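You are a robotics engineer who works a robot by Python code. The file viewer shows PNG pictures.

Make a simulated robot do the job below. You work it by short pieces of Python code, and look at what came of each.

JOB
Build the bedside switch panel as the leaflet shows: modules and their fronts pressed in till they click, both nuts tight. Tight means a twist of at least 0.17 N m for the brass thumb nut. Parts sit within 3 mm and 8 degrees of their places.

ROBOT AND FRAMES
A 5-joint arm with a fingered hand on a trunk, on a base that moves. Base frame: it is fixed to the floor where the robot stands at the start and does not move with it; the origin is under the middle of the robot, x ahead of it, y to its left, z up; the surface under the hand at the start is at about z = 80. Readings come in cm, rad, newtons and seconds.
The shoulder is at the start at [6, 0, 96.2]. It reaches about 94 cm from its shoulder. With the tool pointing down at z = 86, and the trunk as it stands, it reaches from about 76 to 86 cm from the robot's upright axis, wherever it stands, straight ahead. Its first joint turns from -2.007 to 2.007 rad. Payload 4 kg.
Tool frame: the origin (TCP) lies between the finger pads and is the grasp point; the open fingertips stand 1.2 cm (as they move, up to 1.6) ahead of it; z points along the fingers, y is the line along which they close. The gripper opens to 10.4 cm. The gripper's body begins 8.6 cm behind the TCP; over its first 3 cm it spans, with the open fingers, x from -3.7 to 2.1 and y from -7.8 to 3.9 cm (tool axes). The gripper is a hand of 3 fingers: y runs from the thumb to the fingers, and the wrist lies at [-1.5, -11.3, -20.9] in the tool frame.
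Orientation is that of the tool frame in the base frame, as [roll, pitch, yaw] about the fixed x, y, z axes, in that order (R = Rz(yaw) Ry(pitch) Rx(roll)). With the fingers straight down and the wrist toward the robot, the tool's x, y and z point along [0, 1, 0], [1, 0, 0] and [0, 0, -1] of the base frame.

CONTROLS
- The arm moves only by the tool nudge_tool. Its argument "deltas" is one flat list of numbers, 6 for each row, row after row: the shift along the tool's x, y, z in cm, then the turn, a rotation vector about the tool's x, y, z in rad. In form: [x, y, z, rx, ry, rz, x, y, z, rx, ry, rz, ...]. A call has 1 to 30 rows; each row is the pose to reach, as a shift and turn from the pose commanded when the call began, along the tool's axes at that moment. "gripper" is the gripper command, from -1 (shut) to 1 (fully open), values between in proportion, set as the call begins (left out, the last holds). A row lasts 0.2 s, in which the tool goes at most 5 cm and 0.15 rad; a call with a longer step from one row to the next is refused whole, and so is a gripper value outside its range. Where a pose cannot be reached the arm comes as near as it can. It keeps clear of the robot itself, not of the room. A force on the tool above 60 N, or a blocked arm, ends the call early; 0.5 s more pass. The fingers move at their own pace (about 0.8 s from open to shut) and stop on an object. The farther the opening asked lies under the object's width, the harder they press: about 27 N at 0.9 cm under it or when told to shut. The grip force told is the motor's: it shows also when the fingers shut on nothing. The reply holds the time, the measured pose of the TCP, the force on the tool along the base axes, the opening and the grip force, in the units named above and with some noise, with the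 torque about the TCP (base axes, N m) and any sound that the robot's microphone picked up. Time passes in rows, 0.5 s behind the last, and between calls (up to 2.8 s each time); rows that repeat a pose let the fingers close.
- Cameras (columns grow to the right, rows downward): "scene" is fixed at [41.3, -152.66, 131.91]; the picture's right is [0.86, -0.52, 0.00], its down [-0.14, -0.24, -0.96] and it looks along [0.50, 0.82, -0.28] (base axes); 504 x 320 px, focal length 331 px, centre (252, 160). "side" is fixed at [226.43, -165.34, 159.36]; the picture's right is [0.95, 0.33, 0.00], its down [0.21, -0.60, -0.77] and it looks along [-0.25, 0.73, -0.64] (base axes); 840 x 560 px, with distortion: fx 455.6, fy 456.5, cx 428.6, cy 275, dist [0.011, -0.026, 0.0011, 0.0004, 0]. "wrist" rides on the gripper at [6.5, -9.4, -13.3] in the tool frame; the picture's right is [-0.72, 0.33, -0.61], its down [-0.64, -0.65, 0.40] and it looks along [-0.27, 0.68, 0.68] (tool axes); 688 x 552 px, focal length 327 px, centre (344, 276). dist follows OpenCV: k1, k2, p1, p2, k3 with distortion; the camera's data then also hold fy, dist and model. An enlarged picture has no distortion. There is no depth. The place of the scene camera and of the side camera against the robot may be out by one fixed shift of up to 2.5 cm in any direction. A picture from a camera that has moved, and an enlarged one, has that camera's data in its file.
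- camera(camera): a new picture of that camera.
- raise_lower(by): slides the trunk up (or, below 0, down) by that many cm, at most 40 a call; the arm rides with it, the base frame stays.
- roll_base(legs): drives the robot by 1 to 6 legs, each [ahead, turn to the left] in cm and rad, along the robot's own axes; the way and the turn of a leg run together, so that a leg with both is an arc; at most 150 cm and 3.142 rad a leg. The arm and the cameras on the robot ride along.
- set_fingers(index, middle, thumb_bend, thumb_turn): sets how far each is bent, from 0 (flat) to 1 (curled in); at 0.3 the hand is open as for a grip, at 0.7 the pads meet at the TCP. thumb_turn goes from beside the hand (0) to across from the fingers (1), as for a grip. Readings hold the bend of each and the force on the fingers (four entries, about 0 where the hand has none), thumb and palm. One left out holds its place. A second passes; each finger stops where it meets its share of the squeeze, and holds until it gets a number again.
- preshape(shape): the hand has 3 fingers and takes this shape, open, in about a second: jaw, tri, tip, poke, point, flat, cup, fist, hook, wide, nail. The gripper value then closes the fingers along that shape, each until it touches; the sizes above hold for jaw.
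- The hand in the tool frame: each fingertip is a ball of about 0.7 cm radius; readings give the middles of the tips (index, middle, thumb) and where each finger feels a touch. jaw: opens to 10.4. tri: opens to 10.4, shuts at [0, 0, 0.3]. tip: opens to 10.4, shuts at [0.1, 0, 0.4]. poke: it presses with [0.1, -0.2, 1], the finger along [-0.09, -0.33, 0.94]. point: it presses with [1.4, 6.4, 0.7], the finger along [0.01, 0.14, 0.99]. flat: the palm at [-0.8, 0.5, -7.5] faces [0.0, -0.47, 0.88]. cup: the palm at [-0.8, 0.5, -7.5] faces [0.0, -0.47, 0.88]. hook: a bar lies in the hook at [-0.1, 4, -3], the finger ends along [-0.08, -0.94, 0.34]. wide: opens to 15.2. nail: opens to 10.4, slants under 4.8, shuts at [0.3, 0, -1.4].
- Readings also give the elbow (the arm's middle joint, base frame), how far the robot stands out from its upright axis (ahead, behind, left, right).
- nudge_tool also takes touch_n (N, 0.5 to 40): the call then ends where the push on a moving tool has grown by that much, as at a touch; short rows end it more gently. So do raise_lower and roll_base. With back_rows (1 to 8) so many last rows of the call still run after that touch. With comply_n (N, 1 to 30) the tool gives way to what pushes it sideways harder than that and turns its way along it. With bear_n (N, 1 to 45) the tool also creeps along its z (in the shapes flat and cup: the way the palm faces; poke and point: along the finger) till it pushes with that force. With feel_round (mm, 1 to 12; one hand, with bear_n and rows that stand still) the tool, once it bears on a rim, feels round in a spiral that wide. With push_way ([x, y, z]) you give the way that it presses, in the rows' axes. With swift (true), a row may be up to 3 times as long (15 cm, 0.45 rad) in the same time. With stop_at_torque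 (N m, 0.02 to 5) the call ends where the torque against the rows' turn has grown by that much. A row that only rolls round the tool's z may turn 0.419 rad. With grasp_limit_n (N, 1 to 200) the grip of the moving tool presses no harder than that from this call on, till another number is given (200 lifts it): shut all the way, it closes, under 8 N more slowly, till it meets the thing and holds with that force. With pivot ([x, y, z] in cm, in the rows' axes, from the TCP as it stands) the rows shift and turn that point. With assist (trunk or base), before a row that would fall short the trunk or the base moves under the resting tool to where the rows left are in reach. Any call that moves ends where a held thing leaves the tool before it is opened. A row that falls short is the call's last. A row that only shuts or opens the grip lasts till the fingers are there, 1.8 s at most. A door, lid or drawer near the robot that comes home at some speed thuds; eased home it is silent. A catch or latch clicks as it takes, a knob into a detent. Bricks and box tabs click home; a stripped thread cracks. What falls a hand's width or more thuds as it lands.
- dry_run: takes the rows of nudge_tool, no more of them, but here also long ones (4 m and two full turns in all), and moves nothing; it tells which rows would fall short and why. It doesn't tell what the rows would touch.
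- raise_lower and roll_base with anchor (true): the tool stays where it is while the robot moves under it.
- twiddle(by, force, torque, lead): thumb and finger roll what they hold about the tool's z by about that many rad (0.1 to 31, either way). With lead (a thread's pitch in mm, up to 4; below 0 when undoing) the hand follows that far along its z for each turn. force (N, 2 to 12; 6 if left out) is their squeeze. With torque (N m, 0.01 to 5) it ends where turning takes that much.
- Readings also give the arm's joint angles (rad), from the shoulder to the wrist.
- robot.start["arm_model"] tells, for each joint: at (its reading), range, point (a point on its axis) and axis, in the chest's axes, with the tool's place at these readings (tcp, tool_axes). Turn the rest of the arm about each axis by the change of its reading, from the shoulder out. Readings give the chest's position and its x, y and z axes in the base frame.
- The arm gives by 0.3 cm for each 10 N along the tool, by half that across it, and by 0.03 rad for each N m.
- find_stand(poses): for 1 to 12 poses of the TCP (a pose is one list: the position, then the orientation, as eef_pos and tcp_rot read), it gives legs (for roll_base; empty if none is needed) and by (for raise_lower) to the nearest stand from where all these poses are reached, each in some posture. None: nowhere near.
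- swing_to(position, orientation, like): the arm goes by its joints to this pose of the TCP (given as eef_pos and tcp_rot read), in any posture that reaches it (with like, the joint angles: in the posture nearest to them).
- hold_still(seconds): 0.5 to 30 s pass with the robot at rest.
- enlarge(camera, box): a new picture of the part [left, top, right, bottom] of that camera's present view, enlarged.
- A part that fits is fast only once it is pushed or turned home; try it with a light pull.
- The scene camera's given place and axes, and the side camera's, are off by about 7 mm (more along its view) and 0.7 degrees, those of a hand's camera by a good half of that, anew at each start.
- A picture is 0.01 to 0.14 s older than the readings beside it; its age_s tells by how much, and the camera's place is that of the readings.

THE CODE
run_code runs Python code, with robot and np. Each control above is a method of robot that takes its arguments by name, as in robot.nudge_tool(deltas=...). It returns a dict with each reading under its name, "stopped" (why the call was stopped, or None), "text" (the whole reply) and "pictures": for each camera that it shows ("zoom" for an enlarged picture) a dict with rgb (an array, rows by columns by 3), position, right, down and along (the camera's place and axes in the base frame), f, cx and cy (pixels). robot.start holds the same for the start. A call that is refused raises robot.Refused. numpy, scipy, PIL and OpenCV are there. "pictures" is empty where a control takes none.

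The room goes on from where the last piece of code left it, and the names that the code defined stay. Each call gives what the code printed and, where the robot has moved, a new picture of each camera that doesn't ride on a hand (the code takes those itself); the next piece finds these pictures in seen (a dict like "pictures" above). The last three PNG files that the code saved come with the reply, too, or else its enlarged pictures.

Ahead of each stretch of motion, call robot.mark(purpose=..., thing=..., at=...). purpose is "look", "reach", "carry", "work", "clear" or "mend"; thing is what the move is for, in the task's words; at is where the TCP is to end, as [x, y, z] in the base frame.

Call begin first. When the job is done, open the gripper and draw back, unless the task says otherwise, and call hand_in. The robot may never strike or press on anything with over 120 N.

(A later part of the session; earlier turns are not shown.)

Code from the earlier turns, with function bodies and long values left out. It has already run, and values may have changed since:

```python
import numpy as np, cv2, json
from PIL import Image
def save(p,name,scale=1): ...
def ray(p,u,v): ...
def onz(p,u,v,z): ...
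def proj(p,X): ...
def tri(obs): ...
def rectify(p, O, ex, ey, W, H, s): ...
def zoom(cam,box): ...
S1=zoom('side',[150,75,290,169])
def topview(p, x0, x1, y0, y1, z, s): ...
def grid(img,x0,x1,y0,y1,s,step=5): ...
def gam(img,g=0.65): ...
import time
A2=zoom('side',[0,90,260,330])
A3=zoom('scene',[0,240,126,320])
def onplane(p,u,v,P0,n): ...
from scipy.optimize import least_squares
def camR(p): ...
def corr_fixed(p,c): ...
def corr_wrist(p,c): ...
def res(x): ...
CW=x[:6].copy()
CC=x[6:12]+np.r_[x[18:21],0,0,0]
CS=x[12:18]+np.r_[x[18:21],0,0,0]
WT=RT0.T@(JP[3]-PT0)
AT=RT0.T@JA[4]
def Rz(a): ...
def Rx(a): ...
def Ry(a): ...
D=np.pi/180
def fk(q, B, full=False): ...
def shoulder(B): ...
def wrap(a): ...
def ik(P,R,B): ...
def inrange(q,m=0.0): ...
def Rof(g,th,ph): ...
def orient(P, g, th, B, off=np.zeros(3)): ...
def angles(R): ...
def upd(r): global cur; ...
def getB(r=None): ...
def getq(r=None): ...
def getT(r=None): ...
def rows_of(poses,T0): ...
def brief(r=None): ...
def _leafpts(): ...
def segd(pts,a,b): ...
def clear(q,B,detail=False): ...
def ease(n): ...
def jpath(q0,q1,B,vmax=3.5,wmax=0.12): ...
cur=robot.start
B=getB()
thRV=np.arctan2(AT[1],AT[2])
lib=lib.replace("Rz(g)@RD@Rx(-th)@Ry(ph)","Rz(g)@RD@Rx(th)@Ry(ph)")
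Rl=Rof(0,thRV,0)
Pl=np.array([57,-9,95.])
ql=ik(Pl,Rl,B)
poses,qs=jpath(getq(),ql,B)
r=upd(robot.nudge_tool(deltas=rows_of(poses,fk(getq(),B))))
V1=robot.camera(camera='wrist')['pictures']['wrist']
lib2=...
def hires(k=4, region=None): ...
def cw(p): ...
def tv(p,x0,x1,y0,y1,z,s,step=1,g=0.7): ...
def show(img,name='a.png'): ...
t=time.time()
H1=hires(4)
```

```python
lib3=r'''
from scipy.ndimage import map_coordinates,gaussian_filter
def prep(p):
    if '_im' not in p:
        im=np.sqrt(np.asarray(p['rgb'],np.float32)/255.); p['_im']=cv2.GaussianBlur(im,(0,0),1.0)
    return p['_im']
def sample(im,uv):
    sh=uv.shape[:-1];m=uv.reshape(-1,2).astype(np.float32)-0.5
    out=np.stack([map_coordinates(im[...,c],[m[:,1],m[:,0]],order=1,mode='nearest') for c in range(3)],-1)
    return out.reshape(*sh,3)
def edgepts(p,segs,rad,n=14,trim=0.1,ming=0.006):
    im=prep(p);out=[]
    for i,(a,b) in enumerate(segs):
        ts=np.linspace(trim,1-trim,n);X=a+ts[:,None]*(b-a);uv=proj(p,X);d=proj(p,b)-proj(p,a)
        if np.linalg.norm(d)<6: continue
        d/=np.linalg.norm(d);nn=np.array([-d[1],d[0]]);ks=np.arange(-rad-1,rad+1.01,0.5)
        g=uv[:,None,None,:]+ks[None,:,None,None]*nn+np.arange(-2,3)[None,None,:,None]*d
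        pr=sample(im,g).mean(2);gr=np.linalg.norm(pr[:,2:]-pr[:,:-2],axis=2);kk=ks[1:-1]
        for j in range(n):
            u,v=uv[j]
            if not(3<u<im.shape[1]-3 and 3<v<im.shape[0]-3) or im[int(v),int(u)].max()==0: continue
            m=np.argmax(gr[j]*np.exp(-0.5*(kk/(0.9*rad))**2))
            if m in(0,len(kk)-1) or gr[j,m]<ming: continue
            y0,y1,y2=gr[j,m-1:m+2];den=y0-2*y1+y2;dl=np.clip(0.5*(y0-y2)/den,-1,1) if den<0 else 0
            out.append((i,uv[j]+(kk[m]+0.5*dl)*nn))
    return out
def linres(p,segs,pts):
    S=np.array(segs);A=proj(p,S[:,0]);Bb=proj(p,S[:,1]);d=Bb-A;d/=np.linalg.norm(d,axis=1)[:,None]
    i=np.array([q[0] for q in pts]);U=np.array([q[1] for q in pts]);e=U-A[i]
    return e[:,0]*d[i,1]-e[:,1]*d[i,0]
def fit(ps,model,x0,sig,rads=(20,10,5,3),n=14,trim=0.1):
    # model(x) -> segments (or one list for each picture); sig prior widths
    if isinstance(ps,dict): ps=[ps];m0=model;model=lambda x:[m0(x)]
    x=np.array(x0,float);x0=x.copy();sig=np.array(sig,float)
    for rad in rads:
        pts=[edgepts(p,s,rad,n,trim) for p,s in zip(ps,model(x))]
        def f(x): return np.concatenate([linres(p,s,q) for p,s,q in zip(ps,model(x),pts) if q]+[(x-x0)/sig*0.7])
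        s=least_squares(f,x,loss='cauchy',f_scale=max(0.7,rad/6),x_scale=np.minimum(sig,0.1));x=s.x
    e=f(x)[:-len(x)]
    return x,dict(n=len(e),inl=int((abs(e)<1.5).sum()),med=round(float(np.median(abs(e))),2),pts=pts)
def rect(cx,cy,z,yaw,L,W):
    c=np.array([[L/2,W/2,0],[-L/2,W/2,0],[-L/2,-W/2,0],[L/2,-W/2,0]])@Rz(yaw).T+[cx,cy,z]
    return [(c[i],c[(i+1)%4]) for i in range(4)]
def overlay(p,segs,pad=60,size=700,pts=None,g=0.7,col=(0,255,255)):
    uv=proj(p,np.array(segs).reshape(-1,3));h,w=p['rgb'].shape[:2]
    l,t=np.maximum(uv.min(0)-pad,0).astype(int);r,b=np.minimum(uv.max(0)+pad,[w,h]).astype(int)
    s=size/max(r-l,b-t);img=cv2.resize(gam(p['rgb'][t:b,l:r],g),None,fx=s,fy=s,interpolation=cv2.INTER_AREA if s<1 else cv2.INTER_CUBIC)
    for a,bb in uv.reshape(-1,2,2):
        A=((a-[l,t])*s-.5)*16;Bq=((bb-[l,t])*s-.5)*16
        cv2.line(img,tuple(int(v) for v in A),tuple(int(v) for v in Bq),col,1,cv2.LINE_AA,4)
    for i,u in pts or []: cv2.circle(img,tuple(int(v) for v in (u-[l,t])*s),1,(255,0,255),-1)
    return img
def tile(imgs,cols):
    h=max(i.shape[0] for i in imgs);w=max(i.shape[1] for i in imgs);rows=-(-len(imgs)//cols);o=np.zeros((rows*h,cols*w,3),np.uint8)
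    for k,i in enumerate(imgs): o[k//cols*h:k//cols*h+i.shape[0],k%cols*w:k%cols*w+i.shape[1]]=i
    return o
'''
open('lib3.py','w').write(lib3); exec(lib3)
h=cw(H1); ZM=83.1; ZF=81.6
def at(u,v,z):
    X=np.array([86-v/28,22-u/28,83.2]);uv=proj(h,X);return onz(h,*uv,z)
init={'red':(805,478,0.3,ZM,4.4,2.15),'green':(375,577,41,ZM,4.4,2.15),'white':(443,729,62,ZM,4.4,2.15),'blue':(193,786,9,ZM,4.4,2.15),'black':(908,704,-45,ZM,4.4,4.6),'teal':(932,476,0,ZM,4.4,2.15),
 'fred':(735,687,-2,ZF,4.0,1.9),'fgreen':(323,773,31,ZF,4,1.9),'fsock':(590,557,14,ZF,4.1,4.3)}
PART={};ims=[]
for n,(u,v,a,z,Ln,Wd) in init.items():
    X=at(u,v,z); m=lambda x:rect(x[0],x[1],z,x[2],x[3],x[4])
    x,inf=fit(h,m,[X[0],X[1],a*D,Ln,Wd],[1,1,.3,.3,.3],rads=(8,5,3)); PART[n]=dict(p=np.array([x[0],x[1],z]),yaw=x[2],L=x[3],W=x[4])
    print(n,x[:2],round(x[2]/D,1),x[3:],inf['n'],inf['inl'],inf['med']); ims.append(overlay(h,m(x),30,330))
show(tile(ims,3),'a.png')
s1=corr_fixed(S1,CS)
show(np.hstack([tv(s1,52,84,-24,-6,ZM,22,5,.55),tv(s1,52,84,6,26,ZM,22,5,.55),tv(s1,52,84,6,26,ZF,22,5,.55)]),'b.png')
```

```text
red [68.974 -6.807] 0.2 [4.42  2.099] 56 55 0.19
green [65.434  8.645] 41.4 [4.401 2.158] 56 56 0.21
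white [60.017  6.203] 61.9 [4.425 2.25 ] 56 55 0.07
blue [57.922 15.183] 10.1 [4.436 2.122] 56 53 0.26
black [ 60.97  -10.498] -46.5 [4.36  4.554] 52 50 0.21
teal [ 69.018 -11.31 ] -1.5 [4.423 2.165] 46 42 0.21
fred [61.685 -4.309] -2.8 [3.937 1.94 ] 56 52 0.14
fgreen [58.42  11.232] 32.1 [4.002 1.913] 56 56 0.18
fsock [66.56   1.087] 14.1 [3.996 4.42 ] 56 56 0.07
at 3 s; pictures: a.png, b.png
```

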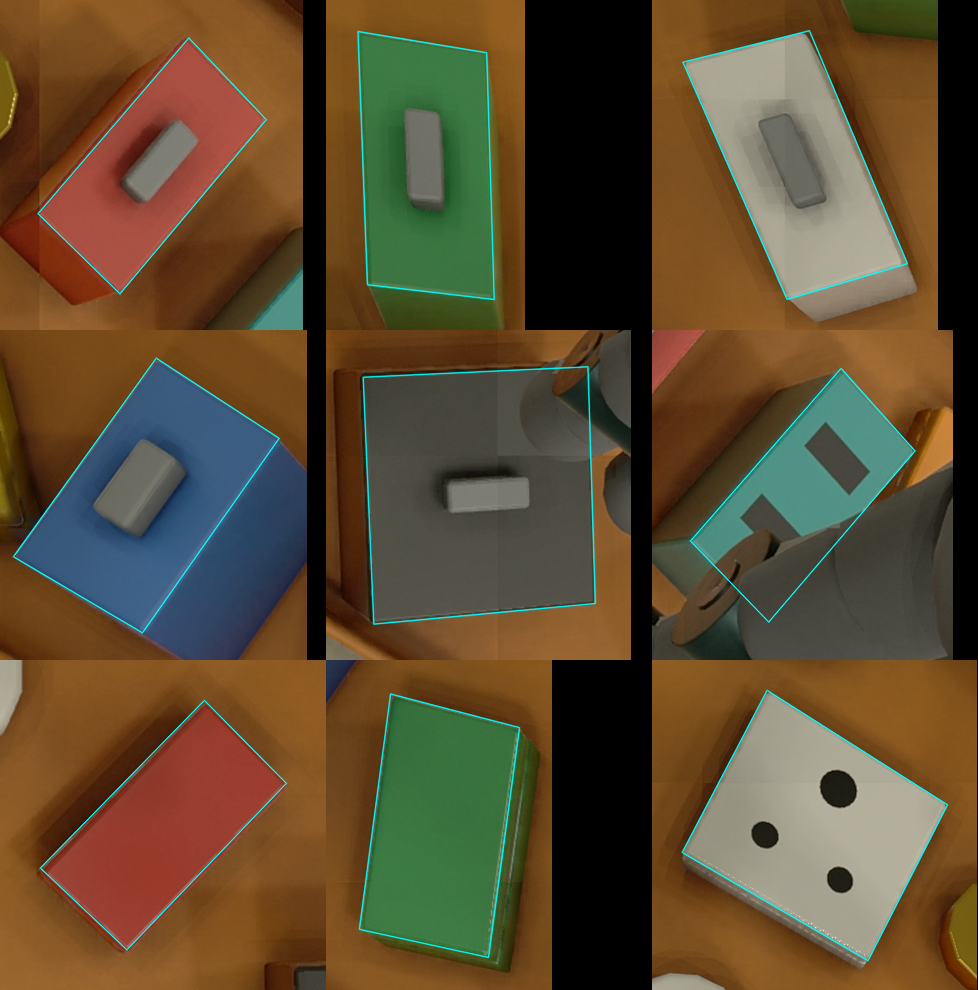

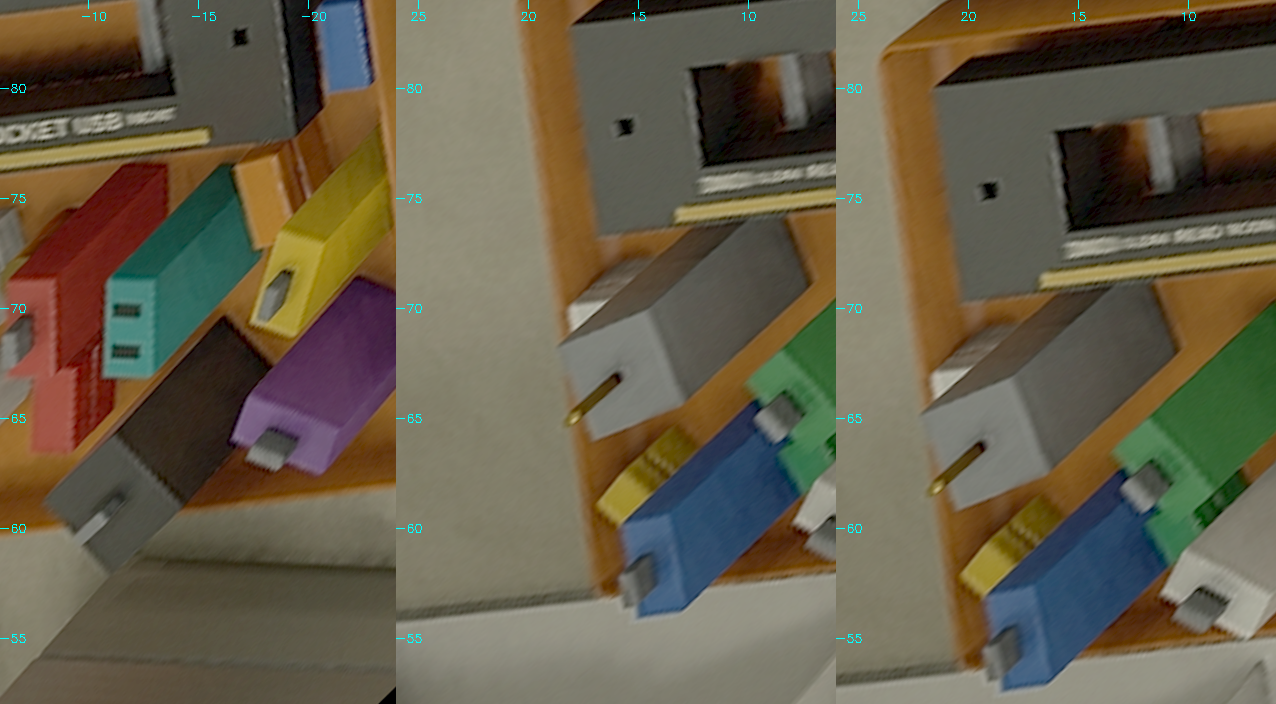

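```python
for n,(x_,y_,z_,a,Ln,Wd) in dict(yellow=(71.1,-18.8,ZM,-22,4.4,2.15),purple=(63.9,-18.8,ZM,70,4.4,2.15),grey=(66.8,15.8,ZM,25,4.4,4.6),fwhite=(66.3,20.3,ZF,5,4,1.9),fyellow=(57,18.5,ZF,45,4,1.9),fblue=(79.3,-17.9,ZF,7,4,1.9),forange=(72.3,-14.5,ZF,18,4,1.9)).items():
    PART[n]=dict(p=np.array([x_,y_,z_]),yaw=a*D,L=Ln,W=Wd)
HL=-82.5*D
def lane(ys,z=96.16,gap=34.5,hd=HL):
    yc=ys-6*np.sin(hd); return np.array([31.2-gap/np.cos(7.5*D)-0.1317*yc,yc,z,hd])
BOXY=-1.6*D; SL0=np.array([47.33,-10.8,83.85]); OFFS=np.array([0,1,2,3,4,5.5,7.5,9,10])*2.48
def slot(i): return SL0+Rz(BOXY)@[0,-OFFS[i],0]
def placestand(P,R,z=96.16,gap=34.5):
    W=P+R@WT;a=R@AT;be=np.arctan2(a[1],a[0]); 
    if np.cos(be)<0: be=wrap(be+np.pi)
    ys=-10.
    for _ in range(20): ys=W[1]-(W[0]-shoulder(lane(ys,z,gap))[0])*np.tan(be)
    return lane(ys,z,gap),ys,be
def search(n,si,ths,flips=(0,1),gap=34.5,top=3):
    pt=PART[n];P=pt['p']-[0,0,0.7];out=[]
    for fl in flips:
      for th in ths:
        for ys in np.arange(-60,16,3.):
          B0=lane(ys,gap=gap);R,ph=orient(P,pt['yaw']+fl*np.pi,th*D,B0)
          if R is None or abs(ph)>36*D: continue
          R2=Rof(BOXY+fl*np.pi,th*D,ph);P2=slot(si)+[0,0,1.]
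          for z in np.arange(96.16,147,5):
            B1=lane(ys,z,gap);q=ik(P,R,B1)
            if q is None or not inrange(np.r_[0,q[1:]],0.01): continue
            B2,y2,be=placestand(P2,R2,z,gap);q2=ik(P2,R2,B2)
            if not inrange(q2,0.01) or y2>14: continue
            out.append((round(float(clear(q,B1)),1),fl,th,ys,round(z),round(ph/D),round(float(q[0]),2),round(y2),round(float(clear(q2,B2)),1)))
    res={}
    for o in out:
        k=(o[1],o[2],abs(o[6])<1.945)
        if k not in res or min(o[0],o[8],4)-abs(o[5])*0.03-(o[4]-96)*.01>min(res[k][0],res[k][8],4)-abs(res[k][5])*0.03-(res[k][4]-96)*.01: res[k]=o
    print(n,'(clear,flip,th,ys,z,phi,j1,ys_place,clear_place)')
    for k in sorted(res): print('   ',res[k])
t=time.time()
for n,si in (('green',1),('white',3),('blue',4),('grey',5)): search(n,si,(0,8,16))
for n,si in (('fgreen',1),('fyellow',2),('fwhite',3)): search(n,si,(0,))
print(time.time()-t)
```

```text
green (clear,flip,th,ys,z,phi,j1,ys_place,clear_place)
    (1.1, 0, 0, np.float64(-39.0), 96, -4, -2.07, -8, 4.8)
    (-1.9, 0, 0, np.float64(-27.0), 121, -10, -1.93, 0, 3.5)
    (-0.6, 0, 8, np.float64(-33.0), 96, -6, -2.0, -4, 4.0)
    (-0.2, 0, 8, np.float64(-18.0), 126, -13, -1.82, 7, 2.6)
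    (1.2, 0, 16, np.float64(-12.0), 121, -12, -1.74, 12, 2.3)
white (clear,flip,th,ys,z,phi,j1,ys_place,clear_place)
    (0.7, 0, 0, np.float64(-51.0), 96, -13, -2.23, -2, 7.0)
    (-0.3, 0, 8, np.float64(-45.0), 96, -13, -2.17, 2, 6.9)
    (-1.3, 0, 16, np.float64(-39.0), 116, -12, -2.1, 7, 7.0)
blue (clear,flip,th,ys,z,phi,j1,ys_place,clear_place)
    (-3.8, 0, 0, np.float64(-24.0), 96, 17, -1.99, -40, 16.7)
    (-3.7, 0, 0, np.float64(3.0), 96, 0, -1.61, -21, 12.4)
    (-3.8, 0, 8, np.float64(-30.0), 96, 17, -2.06, -44, 16.5)
    (-3.0, 0, 8, np.float64(3.0), 126, 0, -1.61, -21, 12.2)
    (-1.4, 0, 16, np.float64(-21.0), 126, 9, -1.95, -38, 14.3)
    (-0.3, 0, 16, np.float64(3.0), 131, 0, -1.61, -21, 12.1)
    (-0.6, 1, 16, np.float64(15.0), 116, -4, -1.46, -11, 16.8)
grey (clear,flip,th,ys,z,phi,j1,ys_place,clear_place)
    (-2.7, 0, 0, np.float64(-24.0), 116, 3, -1.95, -28, 16.7)
    (-0.9, 0, 0, np.float64(-9.0), 126, -5, -1.77, -19, 14.8)
    (-3.9, 0, 8, np.float64(-24.0), 101, 3, -1.95, -28, 16.5)
    (0.9, 0, 8, np.float64(3.0), 126, -9, -1.61, -10, 13.6)
    (1.3, 0, 16, np.float64(6.0), 121, -8, -1.57, -8, 13.9)
fgreen (clear,flip,th,ys,z,phi,j1,ys_place,clear_place)
    (-1.2, 0, 0, np.float64(-48.0), 96, 10, -2.23, -25, 8.1)
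    (-3.9, 0, 0, np.float64(-18.0), 96, -5, -1.88, -7, 4.6)
fyellow (clear,flip,th,ys,z,phi,j1,ys_place,clear_place)
    (-3.9, 0, 0, np.float64(-36.0), 101, -1, -2.2, -14, 7.6)
    (-3.9, 0, 0, np.float64(-9.0), 96, -16, -1.88, 5, 4.2)
fwhite (clear,flip,th,ys,z,phi,j1,ys_place,clear_place)
    (-3.9, 0, 0, np.float64(-21.0), 96, 20, -1.95, -41, 15.0)
    (-1.9, 0, 0, np.float64(12.0), 126, 0, -1.53, -19, 10.2)
2.6722474098205566
at 3 s; pictures: none, as the robot has not moved
```

```python
def search2(n,si,ths,gap):
    pt=PART[n];P=pt['p']-[0,0,0.7];res={}
    for fl in (0,1):
      for th in ths:
        for ys in np.arange(-72,21,3.):
          xs=31.2-gap/np.cos(7.5*D)-0.1317*ys;hd=7.5*D
          B0=np.array([xs-6*np.cos(hd),ys-6*np.sin(hd),96.16,hd]);R,ph=orient(P,pt['yaw']+fl*np.pi,th*D,B0)
          if R is None or abs(ph)>36*D: continue
          R2=Rof(BOXY+fl*np.pi,th*D,ph);P2=slot(si)+[0,0,1.]
          for z in np.arange(96.16,147,5):
            B1=B0.copy();B1[2]=z;q=ik(P,R,B1)
            if not inrange(q,0.01): continue
            B2,y2,be=placestand(P2,R2,z,34.5);q2=ik(P2,R2,B2)
            if not inrange(q2,0.01) or y2>14: continue
            o=(round(float(clear(q,B1)),1),fl,th,int(ys),round(z),round(ph/D),round(y2),round(float(clear(q2,B2)),1));k=(fl,th)
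            sc=lambda o:min(o[0],o[7],4)-abs(o[5])*0.03-(o[4]-96)*.01
            if k not in res or sc(o)>sc(res[k]): res[k]=o
    print(n,gap,[res[k] for k in sorted(res)])
for gap in (22,32.5):
  for n,si in (('green',1),('white',3),('blue',4),('grey',5)): search2(n,si,(0,8),gap)
  for n,si in (('fgreen',1),('fyellow',2),('fwhite',3)): search2(n,si,(0,),gap)
```

```text
green 22 [(4.3, 0, 0, -45, 96, 3, -17, 6.4), (4.2, 0, 8, -45, 96, 2, -17, 5.9), (3.8, 1, 8, -9, 116, -16, 11, 11.0)]
white 22 [(1.5, 0, 0, -60, 96, -4, -13, 9.1), (2.0, 0, 8, -57, 96, -4, -12, 8.8), (1.4, 1, 8, -27, 111, -19, 10, 14.5)]
blue 22 [(-3.8, 0, 0, 12, 96, -6, -14, 11.0), (-2.2, 0, 8, 3, 131, 1, -23, 12.5), (3.3, 1, 0, 15, 106, -7, -11, 17.7), (3.2, 1, 8, 15, 101, -6, -11, 17.6)]
grey 22 [(3.6, 0, 0, -48, 96, 20, -46, 20.9), (4.1, 0, 8, -12, 116, 0, -25, 15.8), (3.3, 1, 8, 6, 116, -10, -9, 22.3)]
fgreen 22 [(0.9, 0, 0, -60, 96, 21, -37, 10.7), (1.5, 1, 0, -9, 106, -6, -4, 10.4)]
fyellow 22 [(-2.5, 0, 0, -51, 96, 10, -27, 10.2), (3.7, 1, 0, -3, 121, -17, 5, 12.7)]
fwhite 22 [(1.7, 0, 0, 15, 136, -1, -17, 9.9)]
green 32.5 [(2.1, 0, 0, -42, 96, -2, -11, 5.3), (0.3, 0, 8, -36, 96, -4, -7, 4.4)]
white 32.5 [(0.9, 0, 0, -54, 101, -11, -4, 7.5), (0.4, 0, 8, -48, 96, -11, -1, 7.3)]
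blue 32.5 [(-3.8, 0, 0, 3, 96, 0, -21, 12.4), (-2.8, 0, 8, 3, 131, 0, -21, 12.2), (-3.9, 1, 8, 15, 106, -6, -11, 17.7)]
grey 32.5 [(-0.2, 0, 0, -9, 126, -4, -19, 14.9), (1.8, 0, 8, 0, 126, -8, -13, 14.0)]
fgreen 32.5 [(-0.9, 0, 0, -51, 96, 12, -28, 8.6)]
fyellow 32.5 [(-3.8, 0, 0, -39, 116, 1, -17, 8.0)]
fwhite 32.5 [(-1.2, 0, 0, 12, 126, 0, -19, 10.2)]
at 3 s; pictures: none, as the robot has not moved
```

```python
PART0={k:dict(v) for k,v in PART.items()}
def search3(n,si,sh,gap=34.5,th=0):
    pt=PART0[n];P=pt['p']-[0,0,0.7]+sh;best=None
    for ys in np.arange(-75,15,2.):
        B1=lane(ys,96.16,gap);R,ph=orient(P,pt['yaw'],th*D,B1)
        if R is None or abs(ph)>36*D: continue
        R2=Rof(BOXY,th*D,ph);P2=slot(si)+[0,0,1.]
        q=ik(P,R,B1)
        if not inrange(q,0.005): continue
        B2,y2,be=placestand(P2,R2,96.16,gap);q2=ik(P2,R2,B2)
        if not inrange(q2,0.01) or y2>14: continue
        o=(round(float(clear(q,B1)),1),int(ys),round(ph/D),round(y2),round(float(clear(q2,B2)),1))
        sc=lambda o:min(o[0],o[4],4)-abs(o[2])*0.03
        if best is None or sc(o)>sc(best): best=o
    return best
ORDER=[('red',0),('green',1),('yellow',2),('white',3),('blue',4),('grey',5),('black',6),('teal',7),('purple',8),('fred',0),('fgreen',1),('fyellow',2),('fwhite',3),('fblue',4),('fsock',6),('forange',8)]
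for n,si in ORDER:
    print(n.ljust(8),[search3(n,si,np.array([0.1305*s-c,-0.9914*s,0])) for s,c in ((0,0),(14,0),(18,0),(21,0),(21,2.5))])
```

```text
red      [(5.5, -9, 0, -11, 4.0), (18.5, -23, 0, -11, 4.0), (21.8, -27, 0, -11, 4.0), (24.5, -31, 1, -12, 4.1), (23.3, -31, 1, -12, 4.1)]
green    [(-2.3, -27, -10, 0, 3.5), (8.2, -41, -10, 0, 3.5), (11.1, -45, -10, 0, 3.6), (13.6, -49, -10, -1, 3.7), (12.2, -47, -10, -1, 3.6)]
yellow   [(7.6, 7, 1, -18, 8.2), (17.5, -5, 1, -17, 8.0), (20.5, -9, 1, -17, 8.0), (24.2, -13, 1, -17, 8.1), (25.1, -11, 0, -16, 7.8)]
white    [None, None, None, None, None]
blue     [(-3.7, 3, 0, -21, 12.4), (1.7, -23, 8, -30, 14.3), (2.6, -37, 14, -37, 15.9), (4.1, -35, 11, -33, 15.1), (3.4, -39, 14, -37, 15.9)]
grey     [(-3.7, -7, -6, -18, 14.6), (5.0, -31, 0, -24, 15.9), (8.8, -35, 0, -24, 15.9), (10.0, -39, 0, -25, 16.0), (7.9, -37, 0, -24, 15.9)]
black    [(4.0, 13, 20, -51, 25.8), (12.1, 13, 12, -43, 23.8), (14.4, 11, 11, -42, 23.6), (15.0, 11, 10, -41, 23.3), (16.5, 11, 9, -40, 23.1)]
teal     [(9.3, -11, 0, -33, 24.4), (21.8, -25, 0, -33, 24.4), (25.3, -29, 0, -33, 24.4), (27.9, -31, 0, -33, 24.3), (26.7, -31, 0, -33, 24.3)]
purple   [None, None, None, None, None]
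fred     [(4.1, -11, 5, -17, 5.0), (12.5, -17, 0, -11, 4.0), (16.0, -21, 0, -11, 4.0), (18.9, -25, 1, -12, 4.1), (17.9, -25, 1, -12, 4.1)]
fgreen   [(-3.8, -13, -8, -3, 3.9), (2.4, -37, -2, -11, 5.3), (5.4, -41, -2, -11, 5.3), (7.9, -43, -3, -10, 5.2), (6.8, -41, -3, -9, 5.1)]
fyellow  [(-3.8, -7, -17, 7, 3.9), (-1.6, -27, -13, 1, 4.8), (0.2, -31, -13, 1, 4.8), (1.7, -35, -13, 0, 5.0), (0.2, -33, -13, 1, 4.9)]
fwhite   [(-3.8, 9, 2, -21, 10.6), (3.9, -33, 19, -39, 14.7), (4.1, -25, 11, -32, 12.9), (4.2, -19, 6, -26, 11.6), (4.4, -21, 8, -28, 12.0)]
fblue    [(19.9, -29, 0, -21, 12.4), (33.8, -43, 0, -21, 12.4), (37.2, -47, 0, -21, 12.4), (39.7, -49, 0, -20, 12.3), (38.5, -49, 0, -20, 12.3)]
fsock    [(4.0, -25, 4, -35, 21.8), (12.9, -31, 0, -29, 20.7), (15.9, -35, 0, -29, 20.7), (18.5, -39, 0, -30, 20.8), (17.0, -37, 0, -29, 20.6)]
forange  [(17.0, -39, 0, -36, 26.8), (28.6, -53, 0, -36, 26.8), (32.2, -57, 0, -36, 26.8), (34.8, -59, 0, -35, 26.7), (33.9, -59, 0, -36, 26.8)]
at 3 s; pictures: none, as the robot has not moved
```

```python
h=cw(H1)
print('desk edge',[onz(h,u/1.5*4,v/1.5*4,80) for u,v in ((2,722),(180,775),(350,826))])
a3=corr_fixed(A3,CC);a2=corr_fixed(A2,CS)
print('desk foot',onz(a2,587/1.5,762/1.5,0),'wheel',onz(a2,500/1.5,612/1.5,0))
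for zz in (14,17,20,23): print(zz,onz(a3,347/2,636/2,zz),onz(a3,125/2,512/2,zz),onz(a3,195/2,598/2,zz),onz(a3,90/2,525/2,zz),onz(a2,398/1.5,487/1.5,zz),onz(a2,415/1.5,443/1.5,zz))
z=zoom('side',[80,195,160,275]); 
show(np.hstack([cv2.resize(gam(H1['rgb'][1850:,:1100],.5),(840,273))[:273],])[:, :840],'a.png'); show(gam(z['rgb'],.5),'b.png')
```

```text
desk edge [array([31.774, -0.22 , 80.   ]), array([33.243, -9.393, 80.   ]), array([ 34.944, -20.156,  80.   ])]
desk foot [ 38.227 -49.903   0.   ] wheel [ -2.988 -26.312   0.   ]
14 [27.264 12.949 14.   ] [15.367 32.532 14.   ] [19.432 21.306 14.   ] [13.563 32.237 14.   ] [-26.444 -17.523  14.   ] [-35.437  -6.123  14.   ]
17 [27.658  8.787 17.   ] [16.063 27.87  17.   ] [20.025 16.931 17.   ] [14.305 27.583 17.   ] [-21.234 -20.492  17.   ] [-30.043  -9.326  17.   ]
20 [28.051  4.625 20.   ] [16.76  23.209 20.   ] [20.618 12.556 20.   ] [15.048 22.929 20.   ] [-16.025 -23.461  20.   ] [-24.649 -12.529  20.   ]
23 [28.444  0.462 23.   ] [17.457 18.547 23.   ] [21.211  8.18  23.   ] [15.791 18.275 23.   ] [-10.815 -26.431  23.   ] [-19.255 -15.732  23.   ]
at 3 s; pictures: a.png, b.png
```

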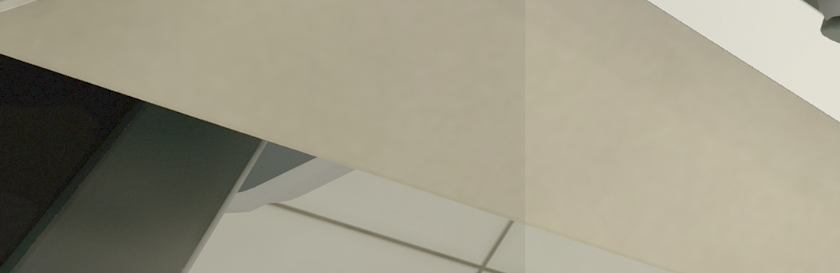

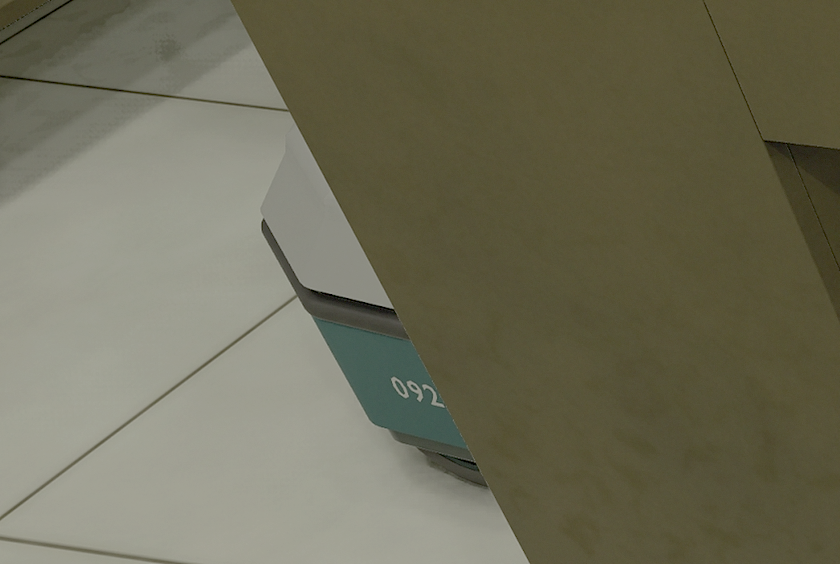

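```python
robot.mark(purpose='reach',thing='red module',at=[57,-9,95])
r=upd(robot.roll_base(legs=[[-5.6,0],[3,-1.44],[6.0,0]],anchor=True)); print(r['text']); print(getB(),shoulder(getB()))
```

```text
clock: 6.2
eef_pos: [56.95, -8.93, 94.98]
tcp_rot: [-2.5, 0.0, 1.572]
contact_force: [-0.4, 0.4, -0.1]
moment: [-0.01, 0.0, 0.0]
width: 10.35
grasp_force: 0.0
shape: jaw
bend: [0.3, 0.3, 0.3, 0.97]
finger forces: [0.1, 0.0, 0.1, 0.1, 0.1, 0.1]
fingertips: [[0.63, 5.84, 0.32], [-1.08, 5.91, 0.46], [0.01, -5.88, 0.21]]
joint angles: [0.176, 0.656, 0.0, 1.082, 0.0, 1.4, -0.178]
elbow: [25.24, -4.24, 120.64]
trunk travel left (down, up): [-47.5, 51.5]
robot x, y, heading: [-4.05, -0.1, -0.003]
stands out: [69.5, 28.6, 32.6, 32.6]
chest position: [-3.89, -0.09, 96.23]
chest axes: [[1.0, 0.0, -0.0001], [0.0, 1.0, 0.0], [0.0001, 0.0, 1.0]]
stops so far: 1
stopped in leg 1: the robot was blocked (the scanner: something stands in the base's way); the commanded pose is now the measured one
[-3.89 -0.09 96.23  0.  ] [ 2.11 -0.09 96.24]
at 6 s; pictures: scene, side
```

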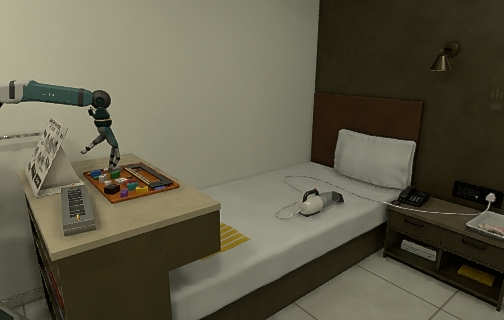

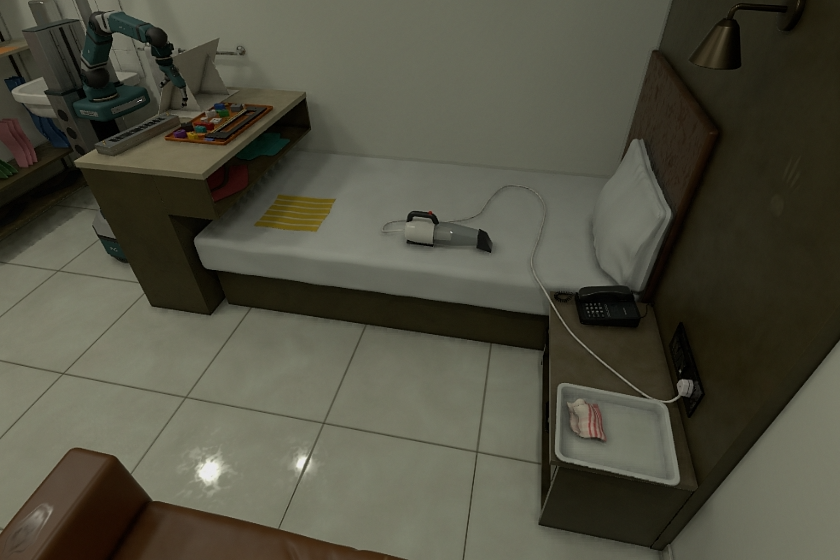

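```python
Z1=zoom('side',[0,0,240,161]); Z2=zoom('side',[0,130,210,271])
show(cv2.resize(gam(Z1['rgb'],.55),None,fx=1.5,fy=1.5,interpolation=cv2.INTER_CUBIC),'a.png'); show(cv2.resize(gam(Z2['rgb'],.45),None,fx=1.3,fy=1.3,interpolation=cv2.INTER_CUBIC),'b.png')
```

```text
at 6 s; pictures: a.png, b.png
```

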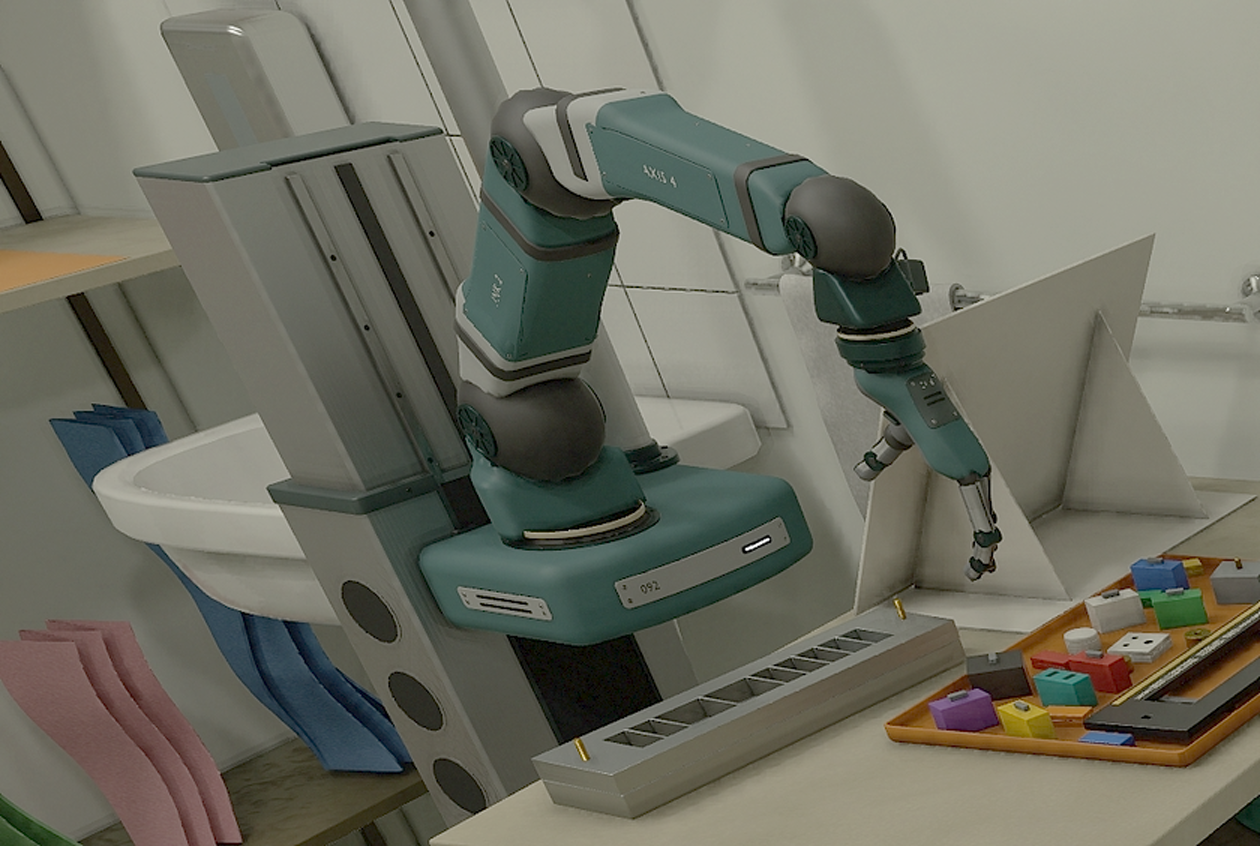

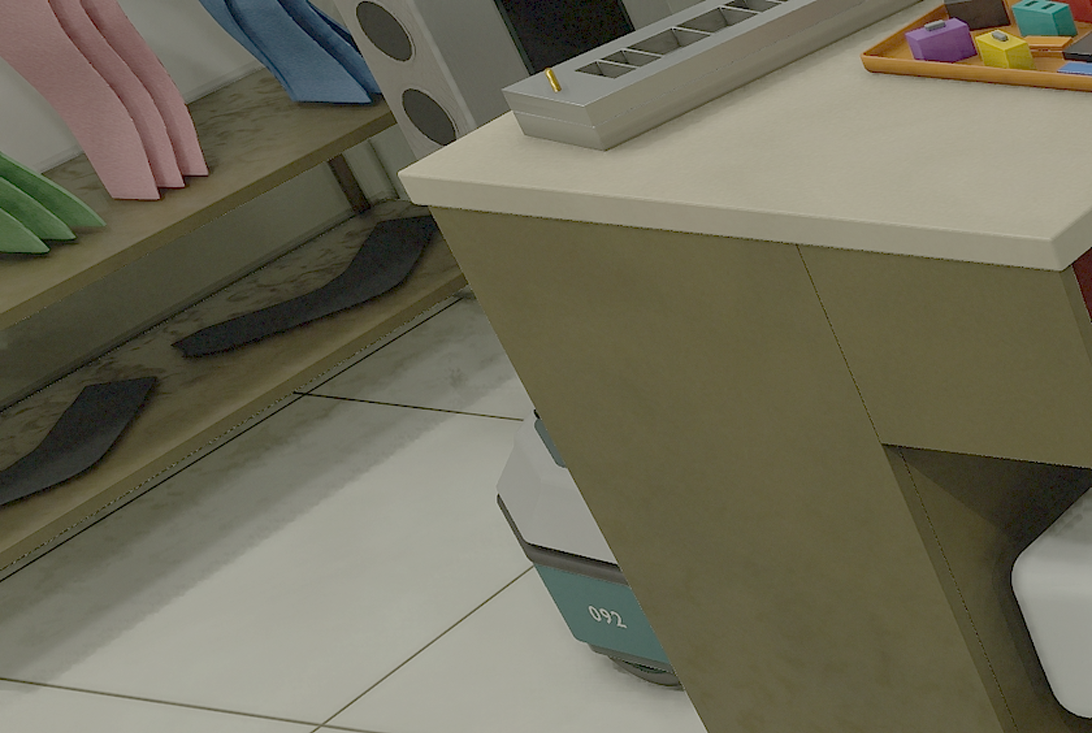

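```python
z1=corr_fixed(Z1,CS); z2=corr_fixed(Z2,CS)
nw=np.array([-np.sin(7.5*D),np.cos(7.5*D),0]); 
a3=corr_fixed(A3,CC); print('skirting',onz(a3,0,570/2,0),onz(a3,350/2,462/2,0))
Pw=np.array([82.3,53.2,80.])
for off in (0,1.5,3):
    print('wall',off,'basin back corner',onplane(z1,748/1.5,410/1.5,Pw+off*nw,nw),'tile foot',onplane(z1,785/1.5,428/1.5,Pw+off*nw,nw),'bar',onplane(z1,748/1.5,285/1.5,Pw+(off-7)*nw,nw))
for zz in (80,85):
    print(zz,[np.round(onz(z1,u/1.5,v/1.5,zz)[:2],1) for u,v in ((748,410),(675,445),(258,413),(140,452),(92,482),(105,492),(190,508),(280,508))])
Bn=getB()
print('mast foot',[onz(z1,652/1.5,455/1.5,zz)-[Bn[0],Bn[1],0] for zz in (82,84,86)])
print('turntable',[onz(z1,585/1.5,525/1.5,zz)-[Bn[0],Bn[1],0] for zz in (82,84,86)])
for zz in (83,85): print('platform',[np.round(onz(z1,u/1.5,v/1.5,zz)[:2]-Bn[:2],1) for u,v in ((422,548),(565,575),(790,483))])
for zz in (84,88,92): print('collar',zz,[np.round(onz(z1,u/1.5,v/1.5,zz)[:2]-Bn[:2],1) for u,v in ((268,486),(360,500),(440,475))])
for zz in (115,120,125): print('coltop',zz,[np.round(onz(z1,u/1.5,v/1.5,zz)[:2]-Bn[:2],1) for u,v in ((134,171),(208,177),(441,128),(365,122))])
print('base',[onz(z2,497/1.3,497/1.3,zz)-[Bn[0],Bn[1],0] for zz in (15,17,19)],[onz(z2,535/1.3,550/1.3,zz)-[Bn[0],Bn[1],0] for zz in (15,17,19)])
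```

```text
skirting [ 5.14  51.755  0.   ] [25.757 52.233  0.   ]
wall 0 basin back corner [-18.886  39.879  83.634] tile foot [-14.881  40.406  81.882] bar [-5.344 34.601 99.056]
wall 1.5 basin back corner [-20.476  41.182  83.139] tile foot [-16.445  41.713  81.376] bar [-6.893 35.91  98.648]
wall 3 basin back corner [-22.065  42.486  82.644] tile foot [-18.009  43.02   80.869] bar [-8.442 37.219 98.241]
80 [array([-30.6,  49.5]), array([-27.8,  36.1]), array([-85.9,  29.5]), array([-84.5,  14.2]), array([-78.9,   4.7]), array([-74.1,   2.8]), array([-59.9,   2. ]), array([-50.5,   5.1])]
85 [array([-14.5,  36.3]), array([-11.9,  23.7]), array([-66.4,  17.6]), array([-65.1,   3.2]), array([-59.8,  -5.6]), array([-55.3,  -7.5]), array([-42. ,  -8.3]), array([-33.2,  -5.3])]
mast foot [array([-17.007,  27.582,  82.   ]), array([-10.665,  22.74 ,  84.   ]), array([-4.323, 17.897, 86.   ])]
turntable [array([-4.397,  7.4  , 82.   ]), array([ 1.623,  3.072, 84.   ]), array([ 7.644, -1.257, 86.   ])]
platform [array([-11.2,  -5.3]), array([ 9.1, -6.5]), array([ 8.2, 22.5])]
platform [array([-4.9, -9.3]), array([ 14.8, -10.5]), array([14. , 17.8])]
collar 84 [array([-40.7,   1.6]), array([-27.2,   1.4]), array([-26.6,  10.2])]
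collar 88 [array([-26.4,  -7. ]), array([-13.7,  -7.2]), array([-13.1,   1.2])]
collar 92 [array([-12.2, -15.6]), array([ -0.1, -15.7]), array([ 0.4, -7.9])]
coltop 115 [array([-30.,  -2.]), array([-20.7,  -1.6]), array([-20.3,  22.4]), array([-30.5,  22.2])]
coltop 120 [array([ -1.2, -19.6]), array([  7.1, -19.3]), array([7.5, 2. ]), array([-1.6,  1.9])]
coltop 125 [array([ 27.6, -37.3]), array([ 34.8, -37. ]), array([ 35.2, -18.3]), array([ 27.2, -18.4])]
base [array([-25.136, -18.373,  15.   ]), array([-21.604, -20.353,  17.   ]), array([-18.071, -22.333,  19.   ])] [array([-11.846, -25.066,  15.   ]), array([ -8.497, -26.954,  17.   ]), array([ -5.147, -28.842,  19.   ])]
at 6 s; pictures: none, as the robot has not moved
```

```python
B=getB();q=getq();T0=fk(q,B)
for j1 in (-1.2,-1.4,-1.6,-1.9,1.6,1.9):
    qq=np.array([j1,0.45,1.95,0.1,0.])
    ps=[fk(q+(qq-q)*s,B) for s in np.linspace(0,1,9)[1:]]
    print(j1,robot.dry_run(deltas=rows_of(ps,T0))['text'].split('fingertips')[0])
```

```text
-1.2 every row is in reach

-1.4 every row is in reach

-1.6 every row is in reach

-1.9 would fall short: row 8 (row 8: the arm would meet the robot's body; short by 5.4 cm and 0.105 rad; the last pose is in reach with the trunk moved by 20.0 cm; with assist the robot looks for a place from which the rows are in reach)

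1.6 every row is in reach

1.9 every row is in reach
at 6 s; pictures: scene, side
```

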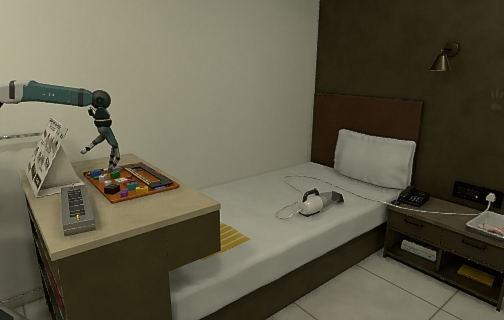

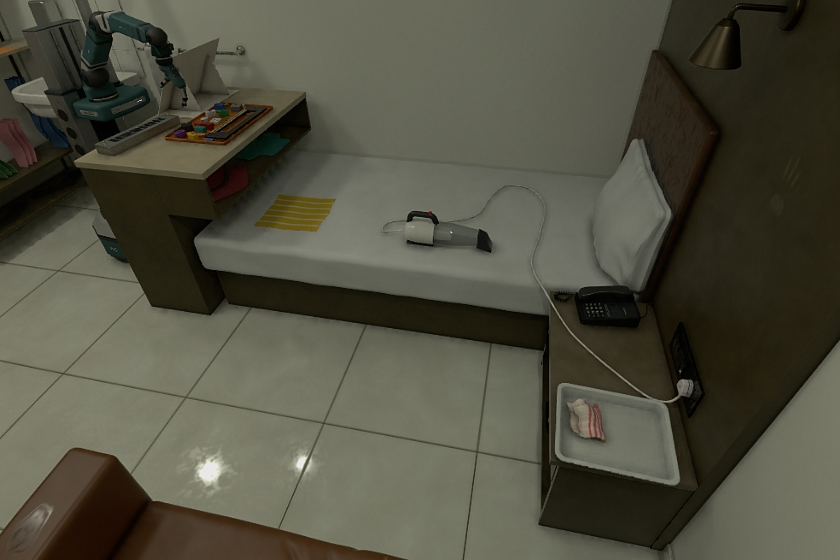

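```python
robot.mark(purpose='reach',thing='red module',at=[57,-9,95])
r=upd(robot.raise_lower(by=8,anchor=True)); brief()
if not r['stopped']:
    r=upd(robot.roll_base(legs=[[1.6,1.48],[-8,0.222],[-13,0]],anchor=True)); print(r['text']); print(getB(),getB()[3]/D,shoulder(getB()))
```

```text
t 8.0 P [56.95 -8.93 95.13] ang [ 0.069 36.761 -0.   ] F [0.9, -0.4, -0.1] M [0.02, -0.01, 0.01] w 10.35 gf 0.0 stop None {'stops so far': 1}
clock: 10.8
eef_pos: [56.91, -8.96, 95.17]
tcp_rot: [-2.5, 0.0, 1.572]
contact_force: [0.5, -0.4, -0.7]
moment: [0.03, -0.03, 0.0]
width: 10.35
grasp_force: 0.0
shape: jaw
bend: [0.3, 0.3, 0.3, 0.97]
finger forces: [0.0, 0.0, 0.0, 0.0, 0.0, 0.0]
fingertips: [[0.63, 5.84, 0.32], [-1.08, 5.91, 0.46], [0.01, -5.88, 0.21]]
joint angles: [0.218, 0.702, 0.0, 1.229, 0.0, 1.206, -0.182]
elbow: [26.35, -4.13, 127.75]
trunk travel left (down, up): [-55.4, 43.6]
robot x, y, heading: [-4.13, -0.26, 0.039]
stands out: [69.1, 28.6, 32.6, 32.6]
chest position: [-3.9, -0.07, 104.12]
chest axes: [[0.9993, 0.0368, -0.0001], [-0.0368, 0.9993, 0.0], [0.0001, 0.0, 1.0]]
stops so far: 2
stopped in leg 1: the robot was blocked (the scanner: something stands in the base's way); the commanded pose is now the measured one
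[ -3.9    -0.07  104.12    0.037] 2.1090086349042765 [  2.096   0.151 104.13 ]
at 11 s; pictures: scene, side
```

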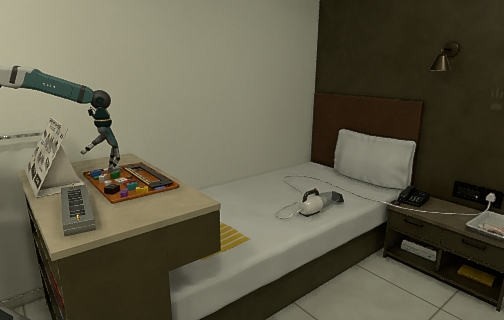

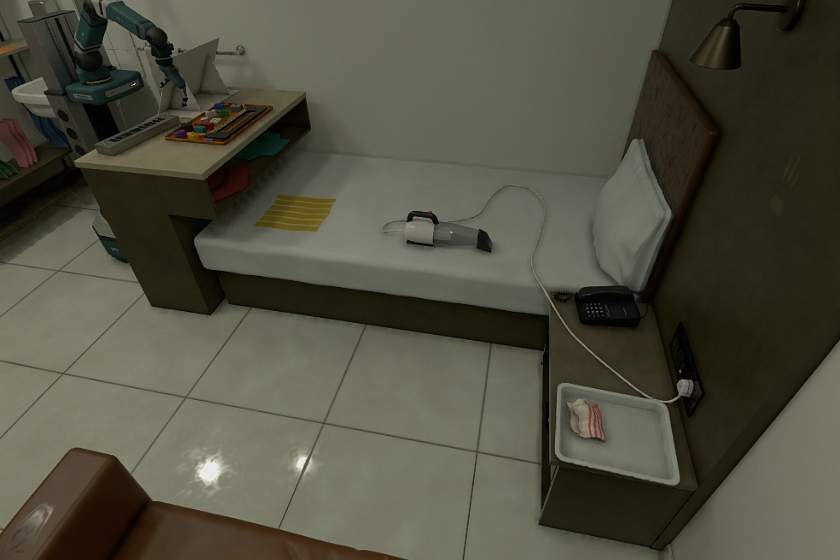

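```python
Z3=zoom('side',[0,20,170,134]); Z4=zoom('side',[20,100,160,194]); Z5=zoom('scene',[0,120,100,320])
show(cv2.resize(gam(Z3['rgb'],.6),None,fx=1.4,fy=1.4,interpolation=cv2.INTER_CUBIC),'a.png'); show(gam(Z4['rgb'],.45),'b.png')
show(cv2.resize(gam(Z5['rgb'],.5),None,fx=2,fy=2,interpolation=cv2.INTER_CUBIC),'c.png'); print(Z3['f'],Z3['cx'],Z3['cy'])
```

```text
2088.7 2027.2 1208.4
at 11 s; pictures: a.png, b.png, c.png
```

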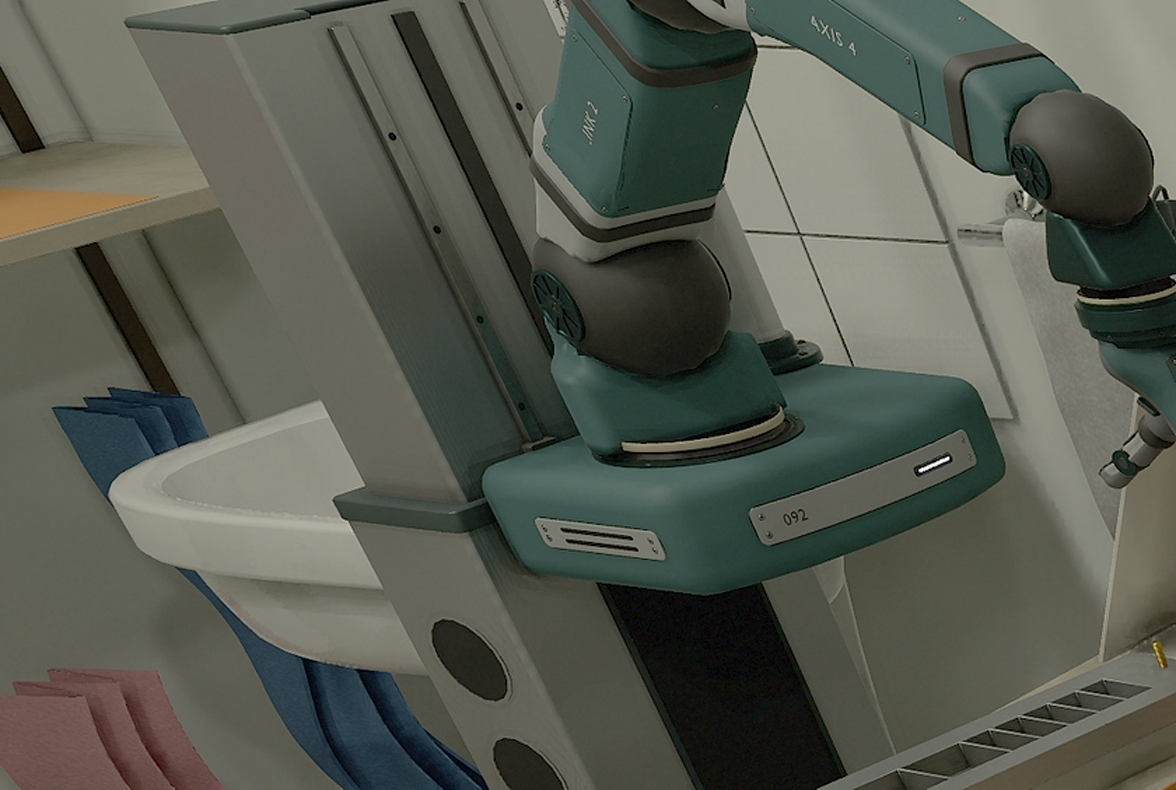

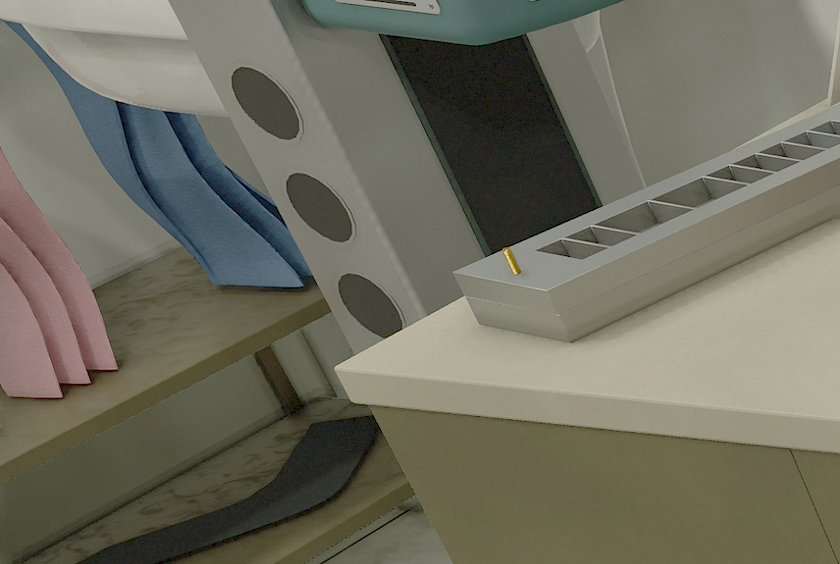

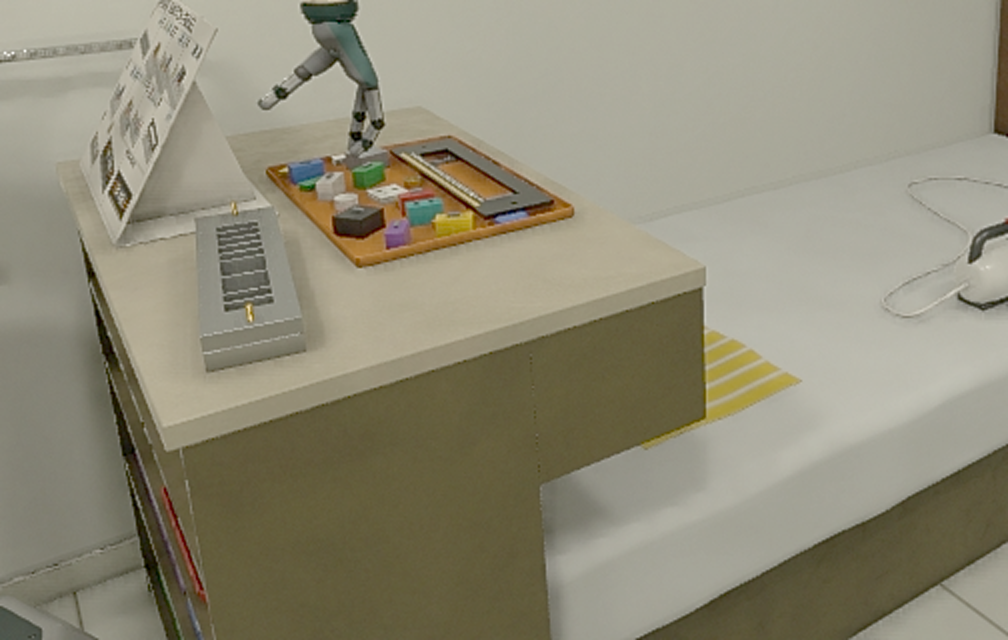

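```python
robot.mark(purpose='reach',thing='red module',at=[57,-9,95])
r=upd(robot.roll_base(legs=[[2.7,0],[0,0.58],[-5,1.085],[-15.5,0]],anchor=True)); brief(); print(r['stands out'],getq(),getB(),getB()[3]/D,shoulder(getB()))
```

```text
t 29.0 P [56.99 -9.43 95.  ] ang [-0.289 36.875  0.072] F [0.4, 0.6, -0.9] M [0.02, 0.03, -0.01] w 10.35 gf 0.2 stop None {'stops so far': 2}
[28.6, 28.6, 32.6, 67.6] [1.644 0.817 1.028 1.295 0.056] [ -1.24  -20.12  103.98    1.695] 97.09445632849183 [ -1.981 -14.166 103.99 ]
at 29 s; pictures: scene, side
```

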